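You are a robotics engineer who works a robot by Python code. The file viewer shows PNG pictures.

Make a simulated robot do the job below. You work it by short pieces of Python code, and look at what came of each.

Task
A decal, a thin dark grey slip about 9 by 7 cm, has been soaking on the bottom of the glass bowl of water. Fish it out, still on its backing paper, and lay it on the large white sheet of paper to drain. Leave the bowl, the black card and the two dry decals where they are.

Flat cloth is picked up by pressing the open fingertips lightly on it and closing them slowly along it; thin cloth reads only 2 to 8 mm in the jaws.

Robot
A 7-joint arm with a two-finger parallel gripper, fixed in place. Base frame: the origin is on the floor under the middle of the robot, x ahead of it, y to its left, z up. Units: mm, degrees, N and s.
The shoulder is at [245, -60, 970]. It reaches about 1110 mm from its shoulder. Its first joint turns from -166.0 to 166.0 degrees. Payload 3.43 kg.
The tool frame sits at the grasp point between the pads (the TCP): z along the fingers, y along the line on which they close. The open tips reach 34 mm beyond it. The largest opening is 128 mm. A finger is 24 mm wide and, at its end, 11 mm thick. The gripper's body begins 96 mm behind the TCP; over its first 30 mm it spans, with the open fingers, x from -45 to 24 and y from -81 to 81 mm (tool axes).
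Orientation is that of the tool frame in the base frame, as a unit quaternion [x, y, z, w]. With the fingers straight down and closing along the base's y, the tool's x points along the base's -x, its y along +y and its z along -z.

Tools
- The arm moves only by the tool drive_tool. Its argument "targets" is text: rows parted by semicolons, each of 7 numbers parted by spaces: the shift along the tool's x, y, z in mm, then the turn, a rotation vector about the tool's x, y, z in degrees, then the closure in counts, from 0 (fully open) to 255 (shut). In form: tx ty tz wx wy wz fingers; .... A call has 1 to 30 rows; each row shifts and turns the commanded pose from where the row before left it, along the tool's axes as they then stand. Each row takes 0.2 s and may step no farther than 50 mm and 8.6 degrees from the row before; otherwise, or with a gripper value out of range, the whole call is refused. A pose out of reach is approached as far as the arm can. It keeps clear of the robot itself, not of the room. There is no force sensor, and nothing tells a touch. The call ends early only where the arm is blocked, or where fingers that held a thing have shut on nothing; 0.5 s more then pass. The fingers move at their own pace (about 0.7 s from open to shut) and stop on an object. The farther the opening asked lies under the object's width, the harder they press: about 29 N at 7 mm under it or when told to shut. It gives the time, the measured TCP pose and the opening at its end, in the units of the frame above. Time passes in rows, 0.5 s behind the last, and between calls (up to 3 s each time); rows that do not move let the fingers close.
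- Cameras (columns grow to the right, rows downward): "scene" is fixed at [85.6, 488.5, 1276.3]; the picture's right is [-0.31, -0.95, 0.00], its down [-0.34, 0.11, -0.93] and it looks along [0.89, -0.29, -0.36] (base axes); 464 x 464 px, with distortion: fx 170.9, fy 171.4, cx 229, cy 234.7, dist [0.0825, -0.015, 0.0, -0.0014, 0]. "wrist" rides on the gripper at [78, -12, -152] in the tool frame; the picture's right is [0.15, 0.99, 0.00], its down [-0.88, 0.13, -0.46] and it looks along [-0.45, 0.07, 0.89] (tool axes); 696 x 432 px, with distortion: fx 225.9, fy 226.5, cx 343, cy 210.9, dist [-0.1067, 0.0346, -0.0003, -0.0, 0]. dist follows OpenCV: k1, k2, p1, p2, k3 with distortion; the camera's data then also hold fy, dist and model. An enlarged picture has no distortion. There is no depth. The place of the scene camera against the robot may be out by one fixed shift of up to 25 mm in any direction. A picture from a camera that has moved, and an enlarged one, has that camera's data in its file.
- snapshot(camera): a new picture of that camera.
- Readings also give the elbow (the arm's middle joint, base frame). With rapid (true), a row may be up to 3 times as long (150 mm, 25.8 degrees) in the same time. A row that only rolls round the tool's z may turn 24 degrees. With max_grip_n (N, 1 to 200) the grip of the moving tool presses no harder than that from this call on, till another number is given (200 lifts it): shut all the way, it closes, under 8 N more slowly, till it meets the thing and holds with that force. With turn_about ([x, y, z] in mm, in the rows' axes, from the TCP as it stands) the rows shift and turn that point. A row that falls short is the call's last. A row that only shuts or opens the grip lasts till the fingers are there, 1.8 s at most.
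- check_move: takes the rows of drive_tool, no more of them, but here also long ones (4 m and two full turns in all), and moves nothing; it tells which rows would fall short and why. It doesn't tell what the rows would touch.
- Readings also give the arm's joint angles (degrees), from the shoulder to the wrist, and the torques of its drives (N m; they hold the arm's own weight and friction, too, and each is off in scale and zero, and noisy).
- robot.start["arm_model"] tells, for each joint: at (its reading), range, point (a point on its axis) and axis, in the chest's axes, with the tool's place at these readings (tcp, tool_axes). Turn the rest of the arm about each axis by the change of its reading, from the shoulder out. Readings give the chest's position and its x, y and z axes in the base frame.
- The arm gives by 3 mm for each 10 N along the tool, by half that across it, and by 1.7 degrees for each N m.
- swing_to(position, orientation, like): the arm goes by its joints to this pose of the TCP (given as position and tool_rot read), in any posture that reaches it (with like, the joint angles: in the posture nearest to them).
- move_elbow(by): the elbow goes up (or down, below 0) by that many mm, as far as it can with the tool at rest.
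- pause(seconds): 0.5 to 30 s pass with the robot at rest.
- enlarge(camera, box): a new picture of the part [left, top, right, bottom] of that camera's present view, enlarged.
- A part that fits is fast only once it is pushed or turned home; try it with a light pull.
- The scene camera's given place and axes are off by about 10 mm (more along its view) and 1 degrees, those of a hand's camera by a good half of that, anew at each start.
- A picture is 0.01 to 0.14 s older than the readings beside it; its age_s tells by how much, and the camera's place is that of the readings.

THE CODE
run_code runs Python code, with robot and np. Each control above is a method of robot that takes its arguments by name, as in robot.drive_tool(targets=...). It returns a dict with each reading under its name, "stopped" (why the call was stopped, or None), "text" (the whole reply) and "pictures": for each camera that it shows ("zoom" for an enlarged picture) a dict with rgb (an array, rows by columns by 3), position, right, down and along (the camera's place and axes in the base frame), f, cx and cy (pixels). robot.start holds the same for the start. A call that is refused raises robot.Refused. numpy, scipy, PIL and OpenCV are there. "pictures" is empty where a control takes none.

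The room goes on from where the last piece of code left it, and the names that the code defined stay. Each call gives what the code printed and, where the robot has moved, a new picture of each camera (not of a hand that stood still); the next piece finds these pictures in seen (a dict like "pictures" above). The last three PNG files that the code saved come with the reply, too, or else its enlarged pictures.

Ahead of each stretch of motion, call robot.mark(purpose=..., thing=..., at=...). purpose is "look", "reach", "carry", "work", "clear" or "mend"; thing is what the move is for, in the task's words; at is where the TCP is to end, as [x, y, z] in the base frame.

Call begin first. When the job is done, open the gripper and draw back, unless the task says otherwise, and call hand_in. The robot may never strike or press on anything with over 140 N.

Request:
begin()

```text
The code runs in /workdir/runs/start0.
clock: 0.0
position: [660.1, -99.8, 970.0]
tool_rot: [0.0, 1.0, 0.0, -0.001]
gripper_width: 128.0
joint angles: [5.7, 0.4, -0.1, 124.1, -0.1, 54.8, -5.7]
joint torques: [0.02, -13.42, 0.15, -9.84, 0.09, 0.12, -0.01]
elbow: [288.6, -64.5, 1427.3]
chest position: [259.2, -0.3, 966.0]
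chest axes: [[0.9999, 0.0, -0.0137], [0.0, 1.0, 0.0], [0.0137, 0.0, 0.9999]]
at 0 s; pictures: scene, wrist
```

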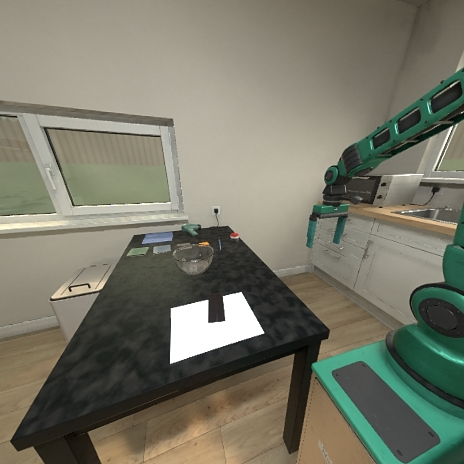

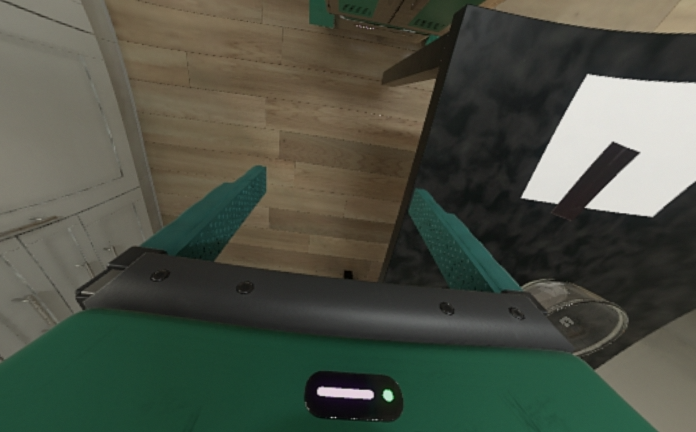

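```python
import json
from PIL import Image
print(robot.start.keys())
print(robot.start['text'])
print(robot.start['arm_model'])
for k,v in robot.start['pictures'].items():
    print(k,{a:b for a,b in v.items() if a!='rgb'})
z1=robot.enlarge(camera='scene',box=[110,210,270,370])
z2=robot.enlarge(camera='scene',box=[155,220,235,300])
z3=robot.enlarge(camera='wrist',box=[500,250,660,380])
for i,z in enumerate([z1,z2,z3]):
    p=z['pictures']['zoom']; print({a:b for a,b in p.items() if a!='rgb'},p['rgb'].shape)
    Image.fromarray(p['rgb']).save(f'z{i}.png')
```

```text
dict_keys(['stopped', 'text', 'clock', 'position', 'tool_rot', 'gripper_width', 'joint angles', 'joint torques', 'elbow', 'chest position', 'chest axes', 'pictures', 'arm_model'])
clock: 0.0
position: [660.1, -99.8, 970.0]
tool_rot: [0.0, 1.0, 0.0, -0.001]
gripper_width: 128.0
joint angles: [5.7, 0.4, -0.1, 124.1, -0.1, 54.8, -5.7]
joint torques: [0.02, -13.42, 0.15, -9.84, 0.09, 0.12, -0.01]
elbow: [288.6, -64.5, 1427.3]
chest position: [259.2, -0.3, 966.0]
chest axes: [[0.9999, 0.0, -0.0137], [0.0, 1.0, 0.0], [0.0137, 0.0, 0.9999]]
{'at': [5.74, 0.37, -0.07, 124.09, -0.14, 54.83, -5.7], 'range': [[-164.0, 164.0], [-84.0, 118.0], [-147.0, 147.0], [2.0, 147.0], [-84.0, 84.0], [-115.0, 115.0], [-172.0, 172.0]], 'point': [[-11.3, -60.0, -146.5], [-13.3, -60.0, 3.5], [-14.3, -60.1, 140.2], [24.5, -64.5, 459.6], [310.6, -93.4, 317.7], [382.1, -100.4, 269.9], [383.9, -100.4, 199.9]], 'axis': [[0.0137, 0.0, -0.9999], [0.1, 0.995, 0.0014], [-0.0073, -0.0006, 1.0], [0.1012, 0.9949, 0.0014], [-0.5515, 0.0572, -0.8322], [0.0992, 0.9951, 0.0027], [0.0263, 0.0001, -0.9997]], 'slides': [False, False, False, False, False, False, False], 'tcp': [388.7, -100.3, 19.0], 'tool_axes': [[-0.9997, -0.0001, -0.0263], [-0.0001, 1.0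, 0.0001], [0.0263, 0.0001, -0.9997]]}
scene {'position': array([  85.6,  488.5, 1276.3]), 'right': array([-0.3096, -0.9509,  0.    ]), 'down': array([-0.3444,  0.1121, -0.9321]), 'along': array([ 0.8863, -0.2886, -0.3622]), 'f': 170.9, 'cx': 229.0, 'cy': 234.7, 'fy': 171.4, 'dist': array([ 0.0825, -0.015 ,  0.    , -0.0014,  0.    ]), 'model': 'radial', 'age_s': 0.073}
wrist {'position': array([ 584.2, -113.4, 1122.6]), 'right': array([-1.461e-01,  9.893e-01,  9.000e-04]), 'down': array([0.8807, 0.1297, 0.4556]), 'along': array([ 0.4506,  0.0674, -0.8902]), 'f': 225.9, 'cx': 343.0, 'cy': 210.9, 'fy': 226.5, 'dist': array([-0.1067,  0.0346, -0.0003, -0.    ,  0.    ]), 'model': 'radial', 'age_s': 0.03}
{'position': array([  85.6,  488.5, 1276.3]), 'right': array([-0.3096, -0.9509,  0.    ]), 'down': array([-0.3444,  0.1121, -0.9321]), 'along': array([ 0.8863, -0.2886, -0.3622]), 'f': 510.2, 'cx': 342.1, 'cy': 75.6, 'age_s': 0.073} (464, 464, 3)
{'position': array([  85.6,  488.5, 1276.3]), 'right': array([-0.3096, -0.9509,  0.    ]), 'down': array([-0.3444,  0.1121, -0.9321]), 'along': array([ 0.8863, -0.2886, -0.3622]), 'f': 1003.5, 'cx': 427.9, 'cy': 86.1, 'age_s': 0.073} (464, 464, 3)
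{'position': array([ 584.2, -113.4, 1122.6]), 'right': array([-1.461e-01,  9.893e-01,  9.000e-04]), 'down': array([0.8807, 0.1297, 0.4556]), 'along': array([ 0.4506,  0.0674, -0.8902]), 'f': 689.6, 'cx': -421.1, 'cy': -125.7, 'age_s': 0.03} (434, 696, 3)
at 0 s; pictures: z0.png, z1.png, z2.png
```

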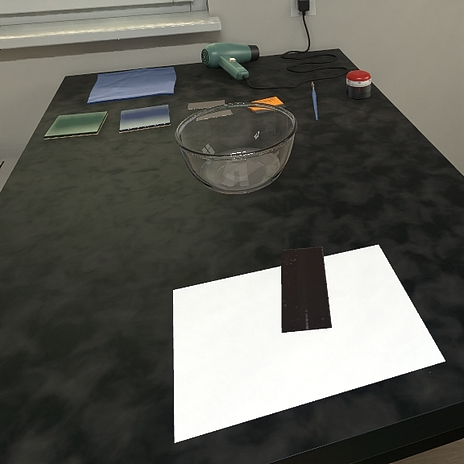

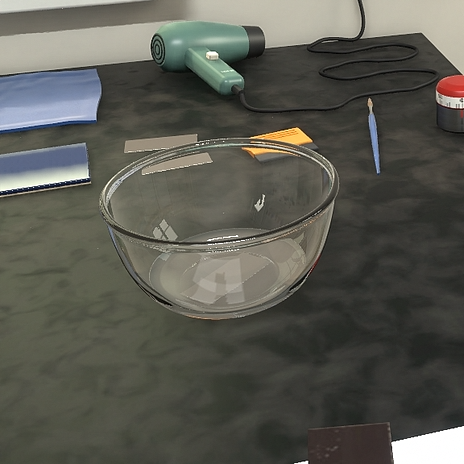

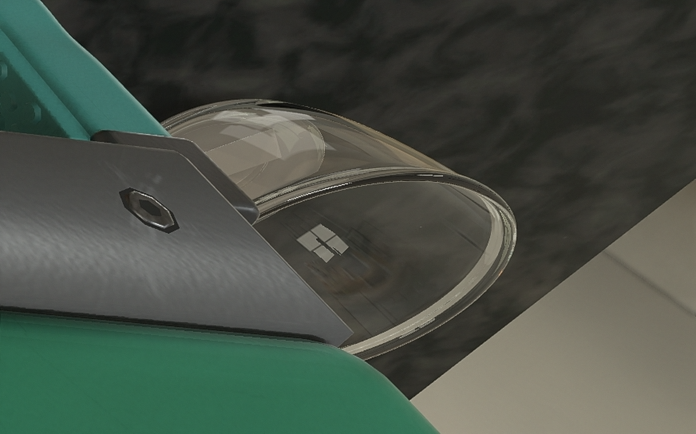

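```python
import cv2
from scipy.spatial.transform import Rotation as Rot
from scipy.optimize import least_squares
def axes(p):
    return np.array([p['right'],p['down'],p['along']]).T
def Kof(p): return np.array([[p['f'],0,p['cx']],[0,p.get('fy',p['f']),p['cy']],[0,0,1.]])
def ray(p,uv):
    d=np.array(p.get('dist',np.zeros(5)),float)
    xy=cv2.undistortPointsIter(np.array([[uv]],float),Kof(p),d,None,None,(3,100,1e-9))[0,0]
    v=axes(p)@np.array([xy[0],xy[1],1.]); return np.array(p['position'],float),v/np.linalg.norm(v)
def proj(p,X):
    X=np.atleast_2d(np.array(X,float)); c=(X-p['position'])@axes(p)
    d=np.array(p.get('dist',np.zeros(5)),float)
    return cv2.projectPoints(c,np.zeros(3),np.zeros(3),Kof(p),d)[0][:,0]
def onz(p,uv,z):
    o,v=ray(p,uv); return o+v*(z-o[2])/v[2]
def tri(*obs):
    A=np.zeros((3,3));b=np.zeros(3);rs=[]
    for p,uv in obs:
        o,v=ray(p,uv);M=np.eye(3)-np.outer(v,v);A+=M;b+=M@o;rs.append((o,M))
    X=np.linalg.solve(A,b); return X,[float(np.linalg.norm(M@(X-o))) for o,M in rs]
np.set_printoptions(precision=1,suppress=True)
S0=robot.start['pictures']['scene'];W0=robot.start['pictures']['wrist']
Z1=z1['pictures']['zoom'];Z2=z2['pictures']['zoom'];Z3=z3['pictures']['zoom']
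def zoom(cam,box,name,scale=1):
    p=robot.enlarge(camera=cam,box=box)['pictures']['zoom']
    im=Image.fromarray(p['rgb'])
    if scale!=1: im=im.resize((im.width*scale,im.height*scale),Image.LANCZOS)
    im.save(name); return p
Z4=zoom('wrist',[480,60,696,240],'z4.png')
Z5=zoom('scene',[168,236,220,288],'z5.png',2)
print(tri((Z1,(378.5,245)),(W0,(522,198))))
print(tri((Z1,(173.5,290)),(W0,(653,217))))
print(tri((Z1,(445,361)),(W0,(588,74))))
print(tri((S0,(330,331)),(W0,(467,5))))
```

```text
(array([687. , 239.5, 749.9]), [10.048493404016687, 10.04849340401686])
(array([692.9, 542.4, 741.6]), [6.120054580054515, 6.120054580054292])
(array([479.4, 241.7, 743.6]), [13.174155582761896, 13.17415558276199])
(array([424.8,  26.1, 741.7]), [18.919941048315245, 18.91994104831526])
at 0 s; pictures: z4.png, z5.png
```

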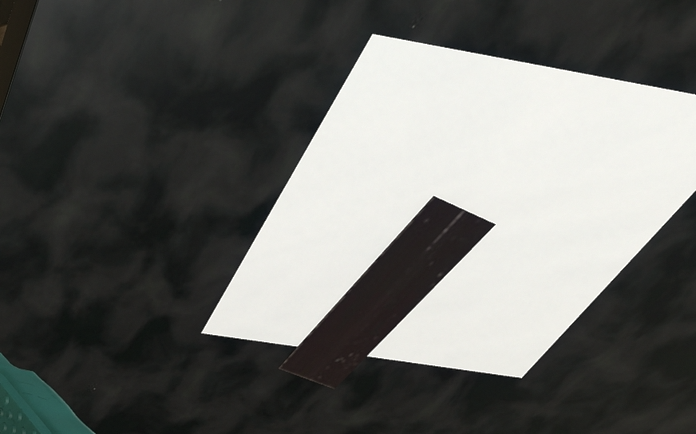

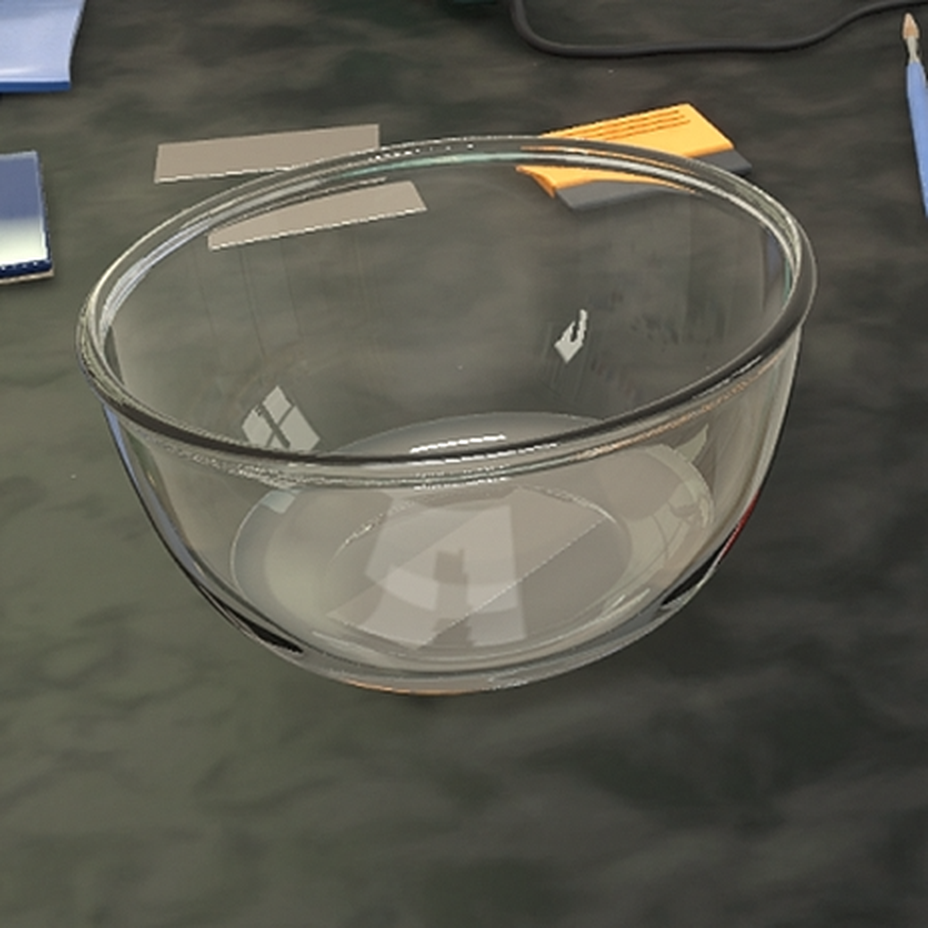

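```python
for z in (740,745,750,755):
    a=onz(Z4,(201,333),z);b=onz(Z4,(522.5,378),z);c=onz(Z4,(373,34),z)
    print(z,a,b,c,np.linalg.norm(a-b),np.linalg.norm(a-c))
    q=[onz(Z1,u,z) for u in [(378.5,245),(173.5,290),(174.5,442.5),(445,361)]]
    print('  ',np.array(q).tolist(),[round(np.linalg.norm(q[i]-q[(i+1)%4]),1) for i in range(4)])
print('card',[onz(Z4,u,750) for u in [(434,196),(495,224),(334,388),(279,368)]])
print('card',[onz(Z1,u,750) for u in [(331,328),(282,333),(281,250),(323,247)]])
rim=np.array([(78,335),(100,268),(180,205),(300,158),(470,135),(600,143),(720,175),(795,222),(817,275),(790,335),(700,395),(580,440),(450,462),(330,465),(200,445),(110,398)])/2
def fitc(P):
    A=np.c_[2*P[:,:2],np.ones(len(P))];s=np.linalg.lstsq(A,(P[:,:2]**2).sum(1),rcond=None)[0]
    r=np.sqrt(s[2]+s[0]**2+s[1]**2);return s[:2],r,np.std(np.linalg.norm(P[:,:2]-s[:2],axis=1))
rimw=[(260,208),(320,180),(400,168),(460,177),(505,205),(517,235),(500,272),(450,315),(400,345),(365,360)]
for z in range(820,880,10):
    print(z,fitc(np.array([onz(Z5,u,z) for u in rim])),fitc(np.array([onz(Z3,u,z) for u in rimw])))
print('decal',[onz(Z5,np.array(u)/2,755) for u in [(328,613),(418,652),(612,519),(520,487)]])
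print('dry',[onz(Z5,np.array(u)/2,750) for u in [(158,144),(378,124),(380,160),(155,182)]])
print('dry',[onz(Z5,np.array(u)/2,750) for u in [(208,212),(413,182),(427,210),(209,249)]])
```

```text
740 [699.2 257.  740. ] [698.2 555.5 740. ] [488.4 256.8 740. ] 298.47942752342584 210.7765691571157
   [[684.3220496189904, 233.61985461121412, 740.0], [685.9163177209202, 540.2457280413298, 740.0], [470.1436091894799, 542.7188680295089, 740.0], [468.7063898384391, 234.99411775914328, 740.0]] [np.float64(306.6), np.float64(215.8), np.float64(307.7), np.float64(215.6)]
745 [697.7 252.1 745. ] [696.8 546.7 745. ] [489.7 251.9 745. ] 294.5787554439246 208.02204002542314
   [[678.7400801092105, 235.99613789844878, 745.0], [680.319484626375, 539.7632953726618, 745.0], [466.5584552719945, 542.2133779304085, 745.0], [465.1346353182224, 237.35758859860678, 745.0]] [np.float64(303.8), np.float64(213.8), np.float64(304.9), np.float64(213.6)]
750 [696.2 247.3 750. ] [695.3 538.  750. ] [490.9 247.1 750. ] 290.67808336442357 205.26751089373053
   [[673.1581105994305, 238.37242118568338, 750.0], [674.7226515318298, 539.2808627039939, 750.0], [462.9733013545092, 541.7078878313081, 750.0], [461.56288079800584, 239.7210594380703, 750.0]] [np.float64(300.9), np.float64(211.8), np.float64(302.0), np.float64(211.6)]
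755 [694.7 242.5 755. ] [693.8 529.2 755. ] [492.2 242.2 755. ] 286.7774112849223 202.512981762038
   [[667.5761410896507, 240.74870447291804, 755.0], [669.1258184372847, 538.7984300353259, 755.0], [459.3881474370238, 541.2023977322077, 755.0], [457.99112627778914, 242.08453027753382, 755.0]] [np.float64(298.1), np.float64(209.8), np.float64(299.1), np.float64(209.6)]
card [array([572.9, 355.8, 750. ]), array([584.1, 414.1, 750. ]), array([727.4, 386.5, 750. ]), array([716.5, 328.6, 750. ])]
card [array([547.6, 352.7, 750. ]), array([559.2, 412.6, 750. ]), array([708.4, 383.1, 750. ]), array([695.2, 320.7, 750. ])]
820 (array([1005.2,  407.5]), np.float64(117.60754124989862), np.float64(1.6490321854872754)) (array([987.5, 478.5]), np.float64(119.92151709780312), np.float64(2.107040113722453))
830 (array([985. , 409.3]), np.float64(115.03012417232549), np.float64(1.6128929747599388)) (array([974.2, 458.9]), np.float64(115.95847952021192), np.float64(2.0374089136654687))
840 (array([964.9, 411.1]), np.float64(112.45270709475105), np.float64(1.5767537640325784)) (array([960.8, 439.4]), np.float64(111.99544194261762), np.float64(1.9677777136084256))
850 (array([944.7, 412.9]), np.float64(109.87529001716008), np.float64(1.5406145533052338)) (array([947.5, 419.8]), np.float64(108.03240436502456), np.float64(1.8981465135514597))
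860 (array([924.6, 414.6]), np.float64(107.29787293958616), np.float64(1.5044753425778832)) (array([934.2, 400.2]), np.float64(104.06936678742844), np.float64(1.8285153134944192))
870 (array([904.4, 416.4]), np.float64(104.72045586200176), np.float64(1.4683361318505408)) (array([920.8, 380.7]), np.float64(100.10632920983339), np.float64(1.758884113437392))
decal [array([923.4, 459.3, 755. ]), array([893.6, 435.6, 755. ]), array([950.8, 367.4, 755. ]), array([980. , 392.7, 755. ])]
dry [array([1310.9,  494. ,  750. ]), array([1303.4,  405.2,  750. ]), array([1266.3,  408.3,  750. ]), array([1272.8,  496.7,  750. ])]
dry [array([1237.3,  478. ,  750. ]), array([1240.6,  397.9,  750. ]), array([1212.5,  395.7,  750. ]), array([1203.3,  479.5,  750. ])]
at 0 s; pictures: none, as the robot has not moved
```

```python
def Rdown(yaw):
    return Rot.from_euler('z',yaw,degrees=True)*Rot.from_quat([0,1,0,0])
cmd={'p':np.array(robot.start['position'],float),'R':Rot.from_quat(robot.start['tool_rot']),'g':0}
def cnt(w): return int(round(np.clip((128-w)/128*255,0,255)))
def rows_for(poses):
    p,R=cmd['p'],cmd['R'];out=[]
    for (q,Q,g) in poses:
        t=R.inv().apply(q-p);w=(R.inv()*Q).as_rotvec(degrees=True)
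        out.append(' '.join(f'{v:.3f}' for v in [*t,*w])+f' {int(round(g))}');p,R=q,Q
    return '; '.join(out)
def line(p,R=None,g=None,n=10,ease=True):
    p=np.array(p,float);R=cmd['R'] if R is None else R;g=cmd['g'] if g is None else g
    rv=(cmd['R'].inv()*R).as_rotvec();P=[]
    for i in range(1,n+1):
        s=i/n
        if ease: s=s*s*(3-2*s)
        P.append((cmd['p']+(p-cmd['p'])*s,cmd['R']*Rot.from_rotvec(rv*s),cmd['g']+(g-cmd['g'])*s))
    return P
log=[]
def run(P,**kw):
    r=robot.drive_tool(targets=rows_for(P),**kw)
    cmd['p'],cmd['R'],cmd['g']=P[-1]
    log.append(r);print(r['text']);print('stopped',r['stopped'],'cmd',cmd['p']);return r
P=line([955,429,945],Rdown(-50),cnt(70),n=20)
print(robot.check_move(targets=rows_for(P))['text'])
robot.mark(purpose='reach',thing='decal in the glass bowl',at=[955,429,782])
r=run(P)
```

```text
would fall short: row 18, 19, 20 (row 18: the arm is stretched; short by 14.0 mm and 1.0 degrees; no clear posture reaches the last pose from here; it does with the tool turned by [19.0, -23.0, 0.0] degrees about the base axes)
clock: 4.2
position: [939.4, 404.0, 951.2]
tool_rot: [0.401, 0.916, -0.01, -0.001]
gripper_width: 73.1
joint angles: [-34.8, 64.0, -1.1, 20.3, 0.8, 96.1, 80.8]
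joint torques: [-0.17, -40.56, -0.11, -10.98, 0.18, 0.06, -0.09]
elbow: [596.5, 182.1, 1136.5]
out of reach, approached as far as the arm can: row 18 (row 18: the arm is stretched; short by 14.0 mm and 1.0 degrees)
joints allow a turn about the tool's z of: [100.0, -260.0]
chest position: [259.3, -0.3, 965.9]
chest axes: [[0.9999, 0.0, -0.0138], [0.0, 1.0, 0.0], [0.0138, 0.0, 0.9999]]
stopped None cmd [955. 429. 945.]
at 4 s; pictures: scene, wrist
```

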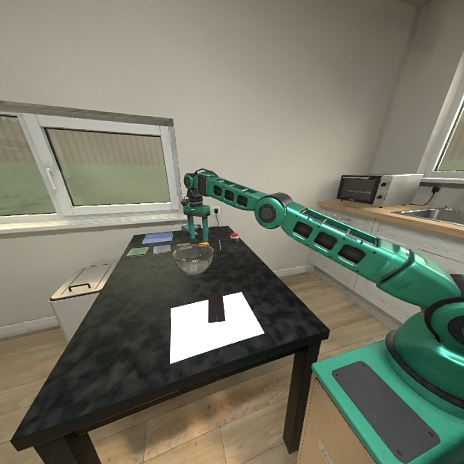

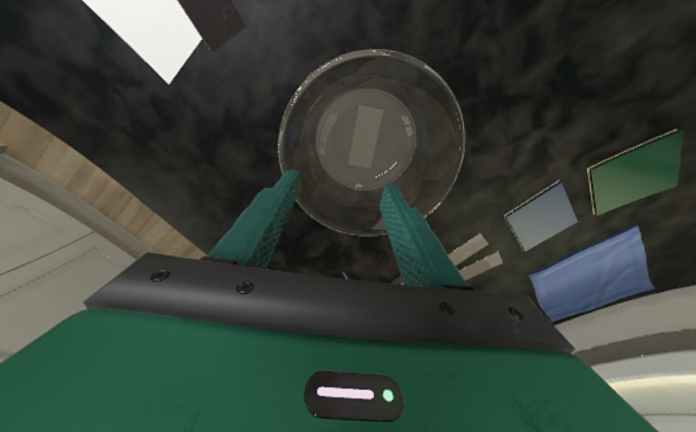

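```python
W1=seen['wrist'];S1=seen['scene']
cmd['p']=np.array(r['position'],float);cmd['R']=Rot.from_quat(r['tool_rot'])
print(cmd['R'].as_matrix().round(4).tolist())
A1=zoom('wrist',[260,40,480,240],'a1.png',2)
A2=zoom('wrist',[305,85,425,190],'a2.png',2)
A3=zoom('wrist',[70,0,270,110],'a3.png',2)
for a in (W1,A1,A2,A3):print({k:(v.tolist() if hasattr(v,'tolist') else v) for k,v in a.items() if k!='rgb'},a['rgb'].shape)
for z in (900,880,860,840,820,800,780):
    print(z,robot.check_move(targets=rows_for(line([958,429,z],Rdown(-50),n=1)))['text'])
```

```text
[[-0.6784, 0.7346, -0.0099], [0.7347, 0.6782, -0.0175], [-0.0062, -0.0191, -0.9998]]
{'position': [881.8, 455.5, 1101.5], 'right': [0.6281, 0.7779, -0.0188], 'down': [0.6975, -0.5522, 0.4567], 'along': [0.3449, -0.3, -0.8894], 'f': 225.9, 'cx': 343.0, 'cy': 210.9, 'fy': 226.5, 'dist': [-0.1067, 0.0346, -0.0003, -0.0, 0.0], 'model': 'radial', 'age_s': 0.024} (432, 696, 3)
{'position': [881.8, 455.5, 1101.5], 'right': [0.6281, 0.7779, -0.0188], 'down': [0.6975, -0.5522, 0.4567], 'along': [0.3449, -0.3, -0.8894], 'f': 457.4, 'cx': 287.6, 'cy': 373.0, 'age_s': 0.024} (434, 696, 3)
{'position': [881.8, 455.5, 1101.5], 'right': [0.6281, 0.7779, -0.0188], 'down': [0.6975, -0.5522, 0.4567], 'along': [0.3449, -0.3, -0.8894], 'f': 889.2, 'cx': 256.5, 'cy': 516.2, 'age_s': 0.024} (434, 696, 3)
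{'position': [881.8, 455.5, 1101.5], 'right': [0.6281, 0.7779, -0.0188], 'down': [0.6975, -0.5522, 0.4567], 'along': [0.3449, -0.3, -0.8894], 'f': 713.6, 'cx': 934.0, 'cy': 742.2, 'age_s': 0.024} (434, 696, 3)
900 would fall short: row 1 (row 1: the arm is stretched; short by 51.0 mm and 2.0 degrees; no clear posture reaches the last pose from here; it does with the tool turned by [30.0, -3.0, 0.0] degrees about the base axes)
880 would fall short: row 1 (row 1: the arm is stretched; short by 49.0 mm and 1.0 degrees; no clear posture reaches the last pose from here; it does with the tool turned by [30.0, -3.0, 0.0] degrees about the base axes)
860 would fall short: row 1 (row 1: the arm is stretched; short by 37.0 mm and 1.0 degrees; no clear posture reaches the last pose from here; it does with the tool turned by [30.0, -3.0, 0.0] degrees about the base axes)
840 would fall short: row 1 (row 1: the arm is stretched; short by 10.0 mm and 0.0 degrees; no clear posture reaches the last pose from here; it does with the tool turned by [10.0, -12.0, 0.0] degrees about the base axes)
820 every row is in reach
800 every row is in reach
780 every row is in reach
at 4 s; pictures: scene, wrist, a1.png, a2.png, a3.png
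```

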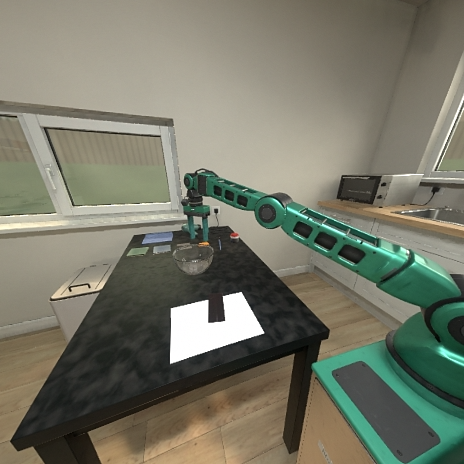

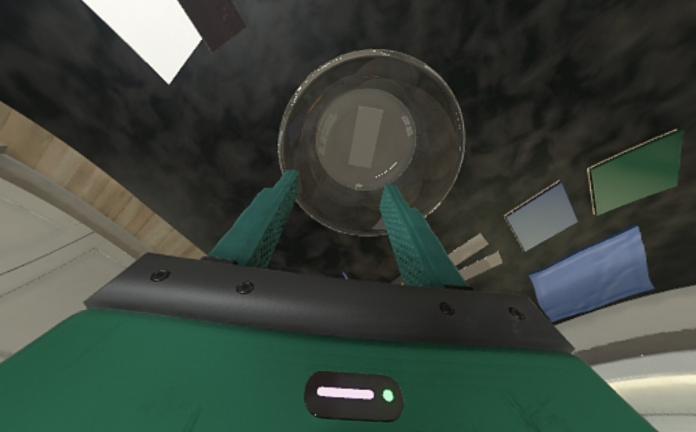

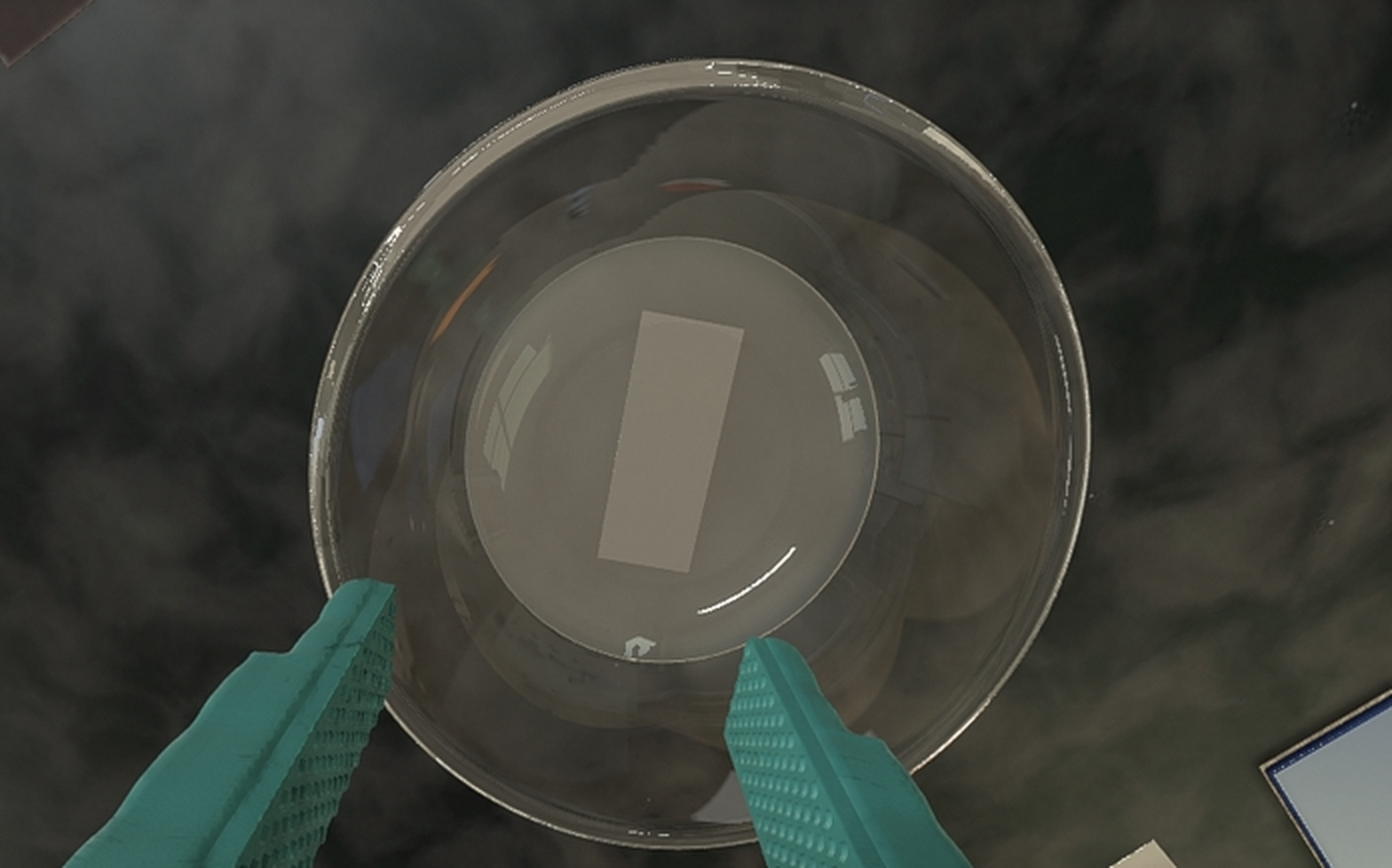

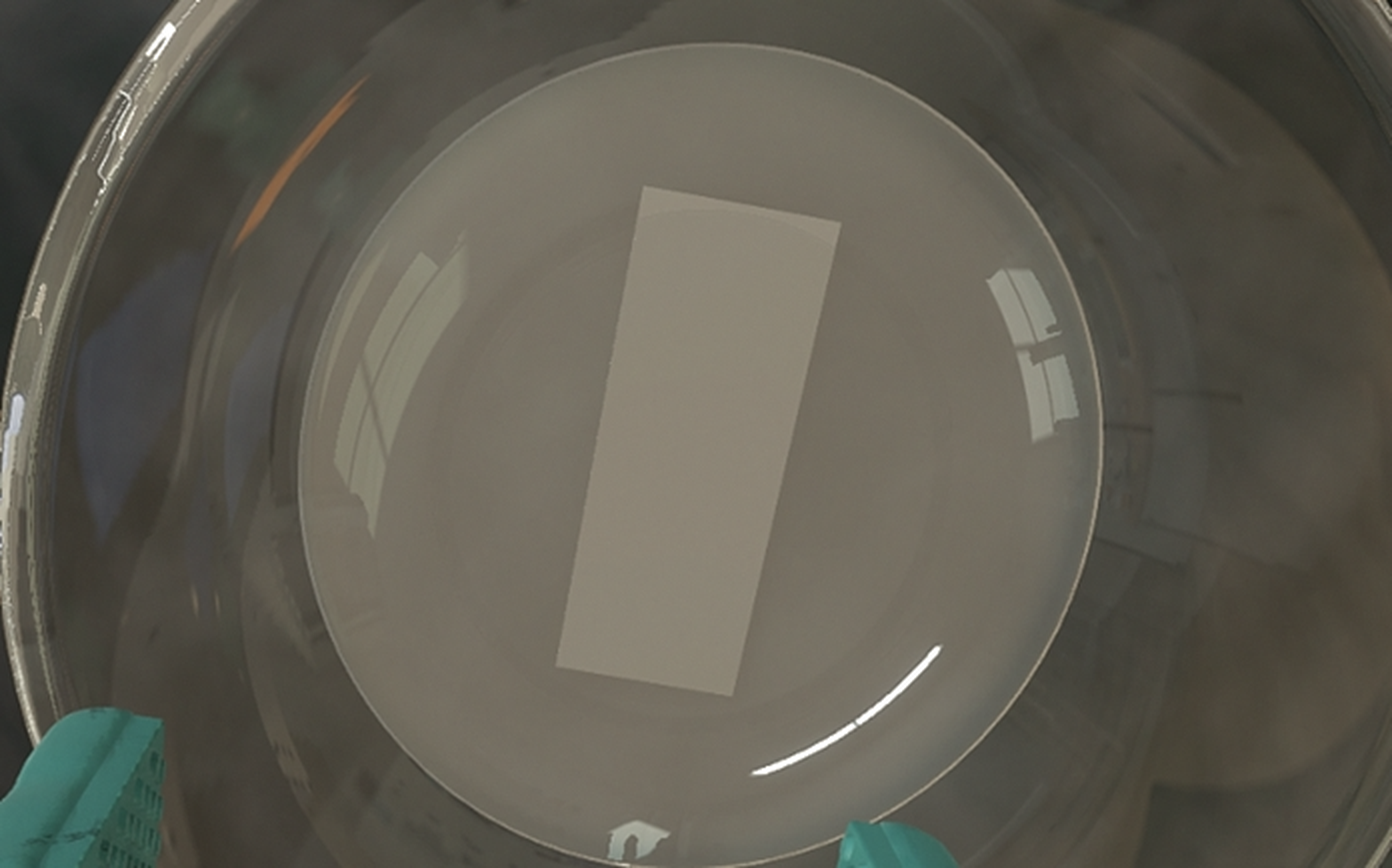

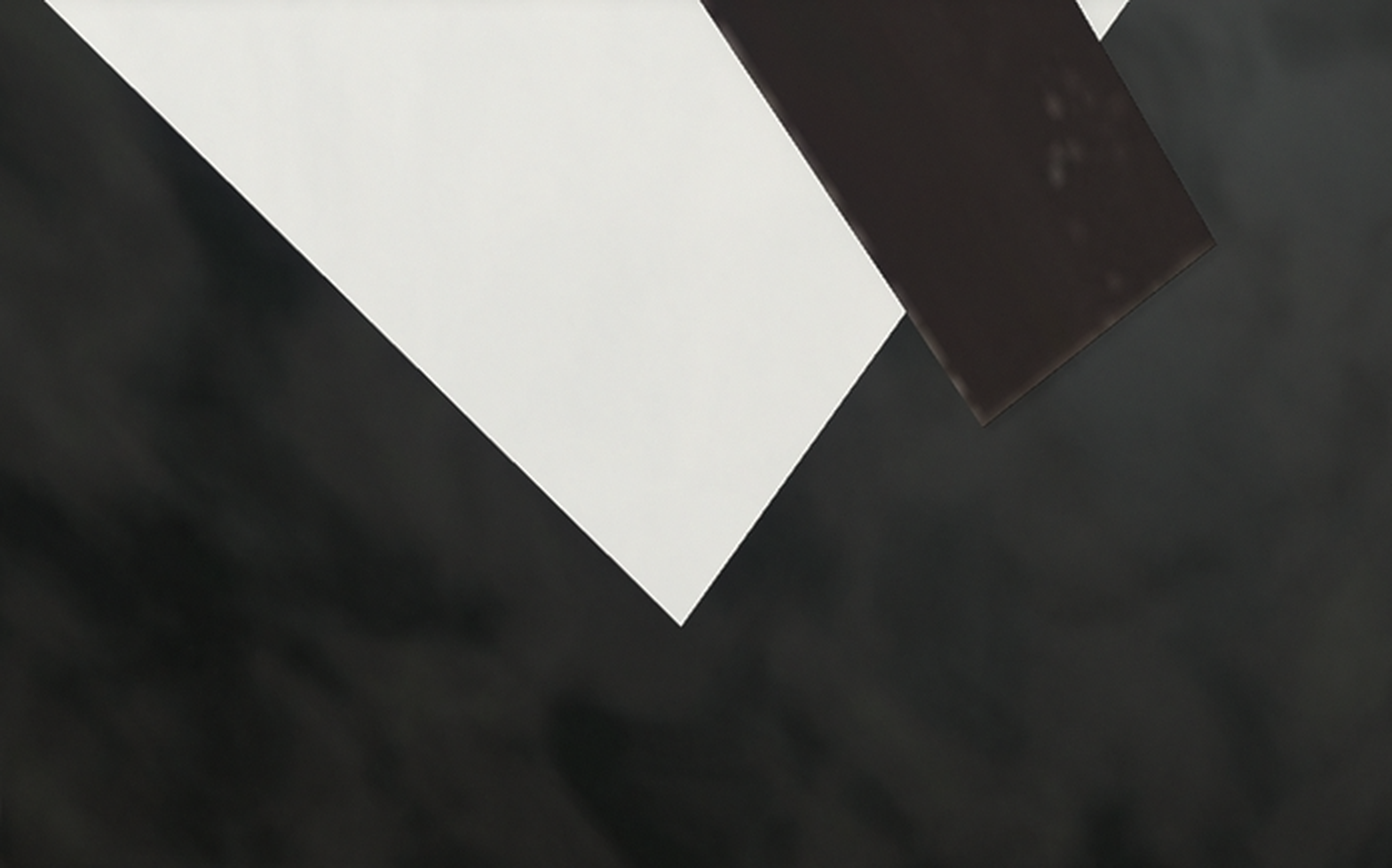

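```python
h=lambda u:(np.array(u,float)+.5)/2-.5
print('sheet corner',tri((A3,h((681,627))),(Z4,(522.5,378))))
print('card corner',tri((A3,h((984,427))),(Z4,(334,388))),tri((A3,h((1216,244))),(Z4,(279,368))))
dc=[(644,185),(842,223),(733,696),(556,666)]
for z in (742,746,750,754,758):
    q=np.array([onz(A2,h(u),z) for u in dc]);d=(q[2]+q[3]-q[0]-q[1])
    print(z,q.mean(0),[round(float(np.linalg.norm(q[i]-q[(i+1)%4])),1) for i in range(4)],np.degrees(np.arctan2(d[1],d[0])))
rimA=[(720,58),(560,92),(425,185),(340,340),(308,480),(330,590),(430,765),(560,835),(660,849),(950,745),(1050,610),(1091,430),(1050,255),(940,125),(830,72)]
for z in range(830,861,5):
    print(z,fitc(np.array([onz(A1,h(u),z) for u in rimA])),fitc(np.array([onz(Z3,u,z) for u in rimw])))
wat=[(730,42),(520,98),(380,235),(298,480),(345,685),(470,810),(660,867),(930,785),(1060,620),(1103,430),(1050,230),(900,82)]
for z in range(750,790,5): print('water',z,fitc(np.array([onz(A2,h(u),z) for u in wat])))
print('decal end in first wrist pic',proj(Z3,np.array([onz(A2,h(u),748) for u in dc])))
```

```text
sheet corner (array([702.6, 327.5, 848.7]), [45.32932090077571, 45.32932090077584])
card corner (array([723.7, 355.7, 769.9]), [5.165825469520403, 5.1658254695205885]) (array([723.4, 394.9, 703.4]), [13.268839604111895, 13.268839604111918])
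742 [944.6 440.5 742. ] [37.1, 90.3, 37.1, 90.5] -48.48283166648846
746 [943.9 440.7 746. ] [36.7, 89.3, 36.7, 89.5] -48.48283166648849
750 [943.2 440.8 750. ] [36.2, 88.3, 36.3, 88.5] -48.482831666488444
754 [942.5 441.  754. ] [35.8, 87.3, 35.9, 87.5] -48.48283166648849
758 [941.8 441.2 758. ] [35.4, 86.3, 35.5, 86.5] -48.48283166648844
830 (array([952.7, 436.5]), np.float64(113.75986265423366), np.float64(0.9620716623878139)) (array([974.2, 458.9]), np.float64(115.95847952021192), np.float64(2.0374089136654687))
835 (array([951.4, 436.8]), np.float64(111.66483755931182), np.float64(0.9443539522149104)) (array([967.5, 449.1]), np.float64(113.9769607314144), np.float64(2.0025933136369876))
840 (array([950.1, 437.2]), np.float64(109.5698124643917), np.float64(0.9266362420420183)) (array([960.8, 439.4]), np.float64(111.99544194261762), np.float64(1.9677777136084256))
845 (array([948.8, 437.5]), np.float64(107.4747873694722), np.float64(0.9089185318691159)) (array([954.2, 429.6]), np.float64(110.01392315381328), np.float64(1.9329621135799524))
850 (array([947.5, 437.9]), np.float64(105.37976227454769), np.float64(0.8912008216962384)) (array([947.5, 419.8]), np.float64(108.03240436502456), np.float64(1.8981465135514597))
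855 (array([946.2, 438.2]), np.float64(103.28473717962518), np.float64(0.8734831115233278)) (array([940.8, 410. ]), np.float64(106.05088557622365), np.float64(1.8633309135229272))
860 (array([944.9, 438.6]), np.float64(101.18971208470136), np.float64(0.8557654013504374)) (array([934.2, 400.2]), np.float64(104.06936678742844), np.float64(1.8285153134944192))
water 750 (array([950.3, 436.9]), np.float64(76.79112065421823), np.float64(0.7929314035336965))
water 755 (array([949.3, 437.2]), np.float64(75.6987860787653), np.float64(0.7816521517053506))
water 760 (array([948.3, 437.4]), np.float64(74.60645150331771), np.float64(0.7703728998769713))
water 765 (array([947.4, 437.7]), np.float64(73.51411692786762), np.float64(0.7590936480486096))
water 770 (array([946.4, 438. ]), np.float64(72.42178235240503), np.float64(0.747814396220252))
water 775 (array([945.4, 438.2]), np.float64(71.32944777695775), np.float64(0.7365351443918943))
water 780 (array([944.4, 438.5]), np.float64(70.23711320151487), np.float64(0.7252558925635386))
water 785 (array([943.5, 438.8]), np.float64(69.14477862606043), np.float64(0.7139766407351635))
decal end in first wrist pic [[279.2 118.8]
 [286.5 147.8]
 [165.1 191. ]
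 [154.6 164.3]]
at 4 s; pictures: none, as the robot has not moved
```

```python
print('sheet corner',tri((A3,h((681,627))),(Z4,(201,333))))
print('card corner',tri((A3,h((984,427))),(Z4,(279,368))),tri((A3,h((1216,244))),(Z4,(334,388))))
B1=zoom('scene',[178,256,208,280],'b1.png',2)
B2=zoom('wrist',[430,160,600,290],'b2.png',2)
B3=zoom('scene',[160,195,240,280],'b3.png',2)
for a in (B1,B2,B3):print({k:(v.tolist() if hasattr(v,'tolist') else v) for k,v in a.items() if k!='rgb'},a['rgb'].shape)
```

```text
sheet corner (array([696.7, 260.1, 739.1]), [3.424747384186257, 3.424747384186279])
card corner (array([717.8, 343.3, 739.5]), [3.142245672758702, 3.1422456727585937]) (array([729.3, 404.3, 738.8]), [3.3236731985456003, 3.3236731985456878])
{'position': [85.6, 488.5, 1276.3], 'right': [-0.3096, -0.9509, 0.0], 'down': [-0.3444, 0.1121, -0.9321], 'along': [0.8863, -0.2886, -0.3622], 'f': 2674.2, 'cx': 790.2, 'cy': -283.9, 'age_s': 0.067} (464, 464, 3)
{'position': [881.8, 455.5, 1101.5], 'right': [0.6281, 0.7779, -0.0188], 'down': [0.6975, -0.5522, 0.4567], 'along': [0.3449, -0.3, -0.8894], 'f': 694.5, 'cx': -218.7, 'cy': 169.7, 'age_s': 0.024} (434, 696, 3)
{'position': [85.6, 488.5, 1276.3], 'right': [-0.3096, -0.9509, 0.0], 'down': [-0.3444, 0.1121, -0.9321], 'along': [0.8863, -0.2886, -0.3622], 'f': 939.9, 'cx': 388.7, 'cy': 216.8, 'age_s': 0.067} (464, 464, 3)
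at 4 s; pictures: b1.png, b2.png, b3.png
```

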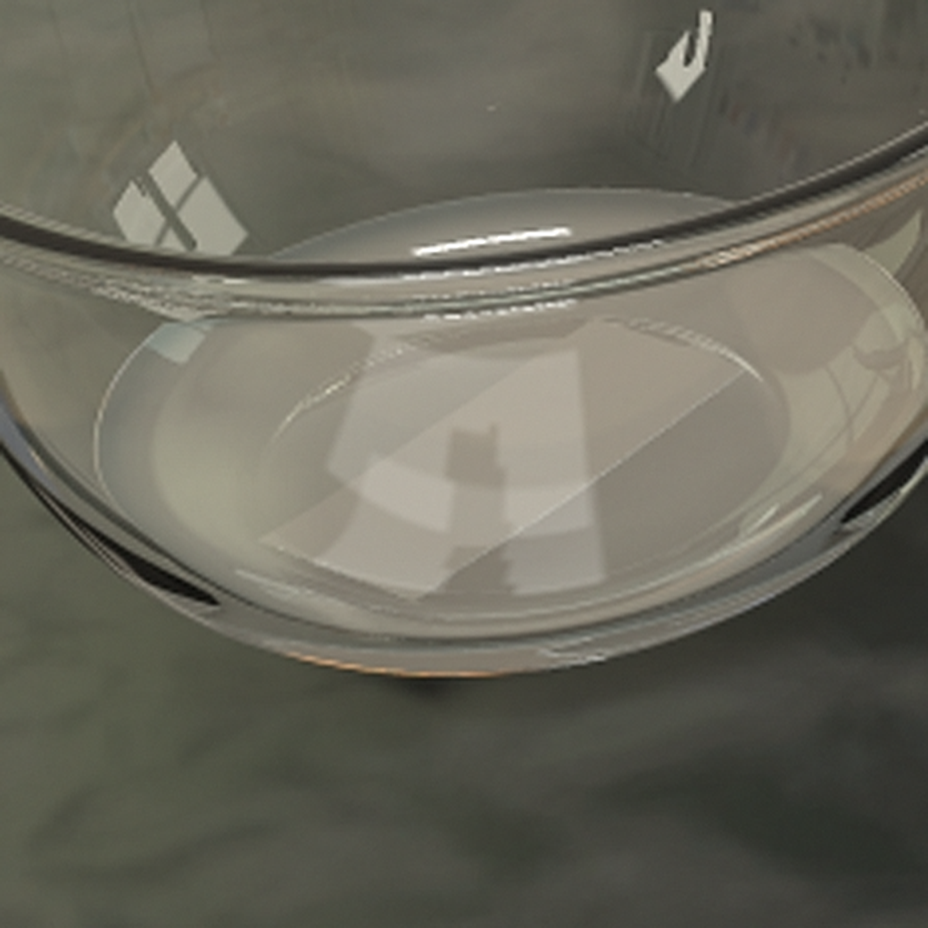

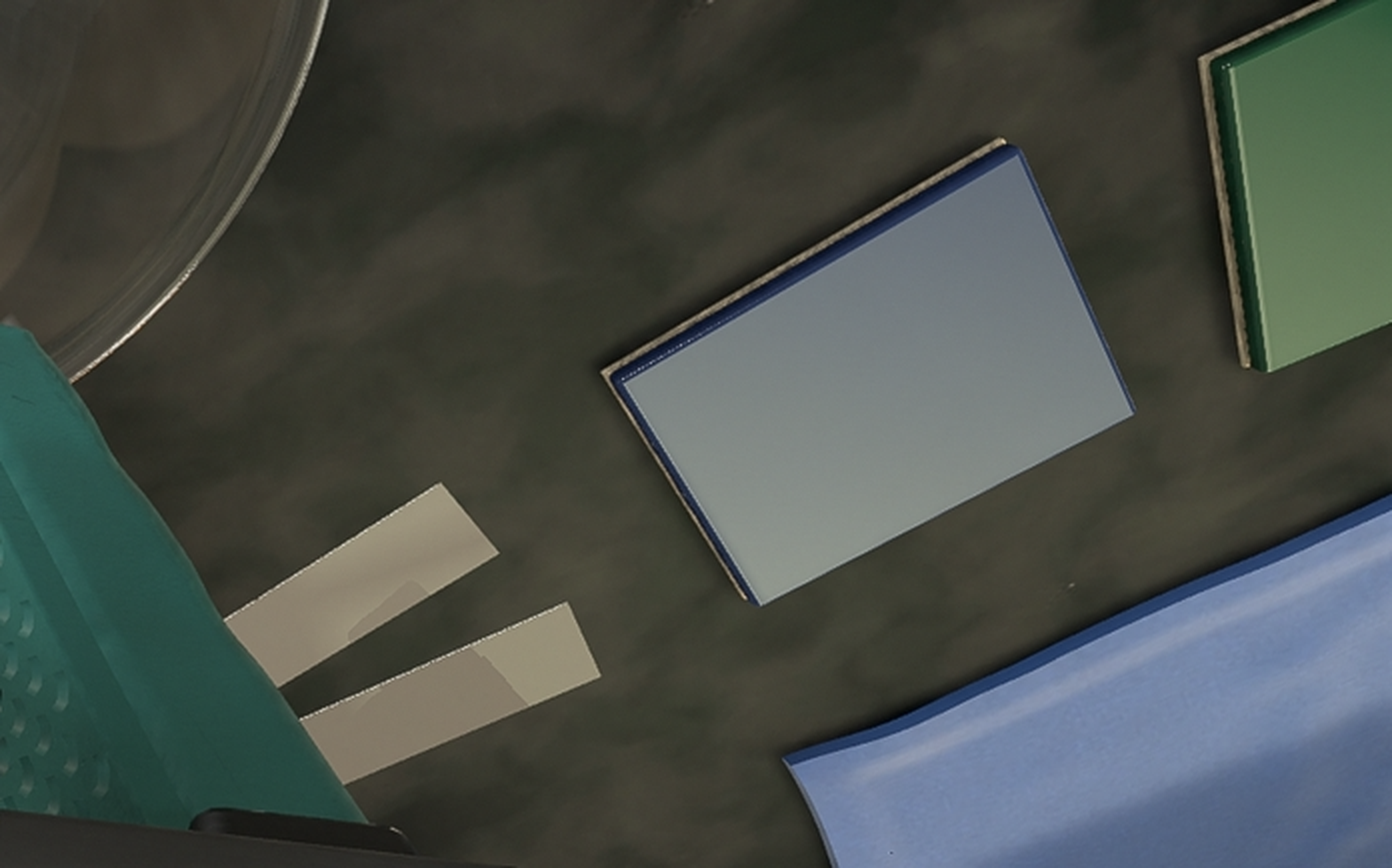

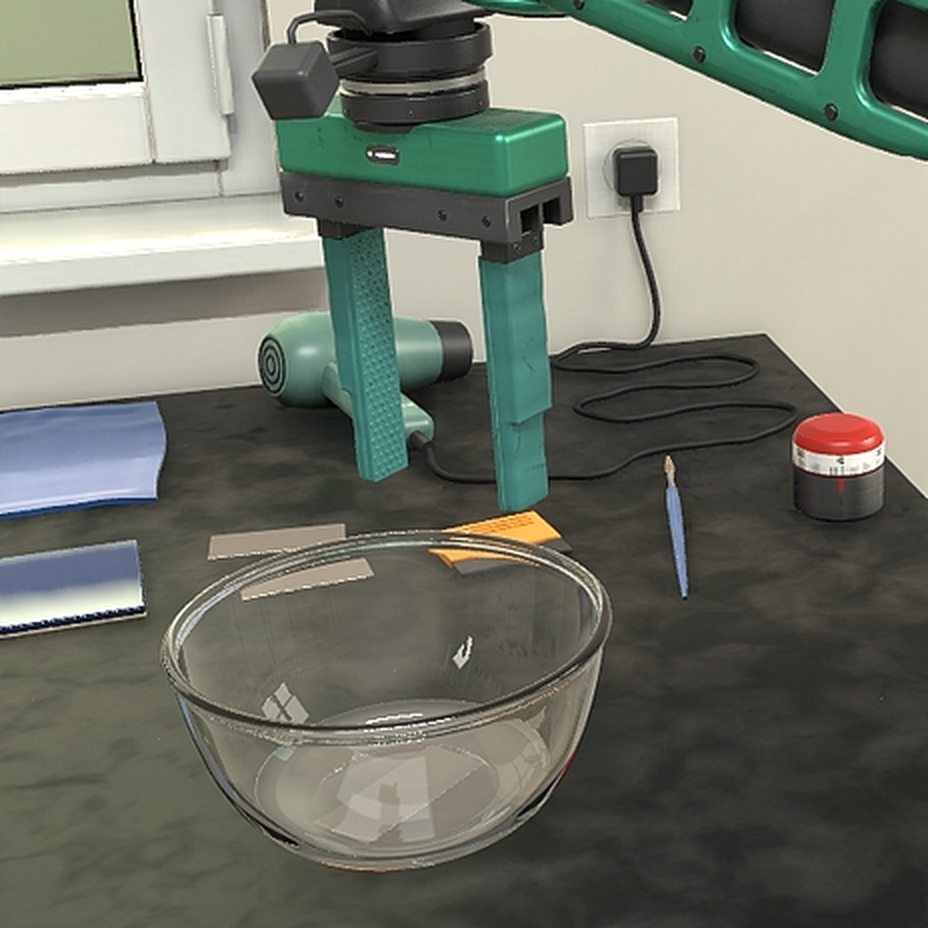

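```python
Rm=Rot.from_quat(r['tool_rot']);pm=np.array(r['position'])
w=r['gripper_width']
T=np.array([[12,-w/2,34],[12,w/2,34],[-12,-w/2,34],[-12,w/2,34],[12,-w/2-11,34],[12,w/2+11,34]])
print(proj(A1,pm+Rm.apply(T))*2+.5)
print(proj(B3,pm+Rm.apply(T))*2+.5)
F1=zoom('wrist',[260,150,420,250],'f1.png',2)
print(proj(F1,pm+Rm.apply(T))*2+.5)
for z in (900,880,860,840,820,800,780):
    print(z,robot.check_move(targets=rows_for(line([945,439,z],Rdown(-48.5),n=8)))['text'])
```

```text
[[406.  599.5]
 [747.2 647.2]
 [399.3 703.1]
 [722.9 745.8]
 [353.2 592.1]
 [797.1 654.2]]
[[443.6 521.1]
 [325.3 494. ]
 [475.2 503.1]
 [358.2 477.3]
 [462.2 525.3]
 [308.3 490.2]]
[[ 366.4  220.3]
 [1084.2  320.6]
 [ 352.1  438.2]
 [1032.9  528.1]
 [ 255.2  204.8]
 [1189.1  335.2]]
900 would fall short: row 4, 6 (row 4: the arm is stretched; short by 12.0 mm and 0.0 degrees; no clear posture reaches the last pose from here; it does with the tool turned by [30.0, -2.0, 0.0] degrees about the base axes)
880 would fall short: row 5 (row 5: the arm is stretched; short by 9.0 mm and 0.0 degrees; no clear posture reaches the last pose from here; it does with the tool turned by [30.0, -2.0, 0.0] degrees about the base axes)
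860 every row is in reach
840 every row is in reach
820 every row is in reach
800 every row is in reach
780 every row is in reach
at 4 s; pictures: scene, wrist, f1.png
```

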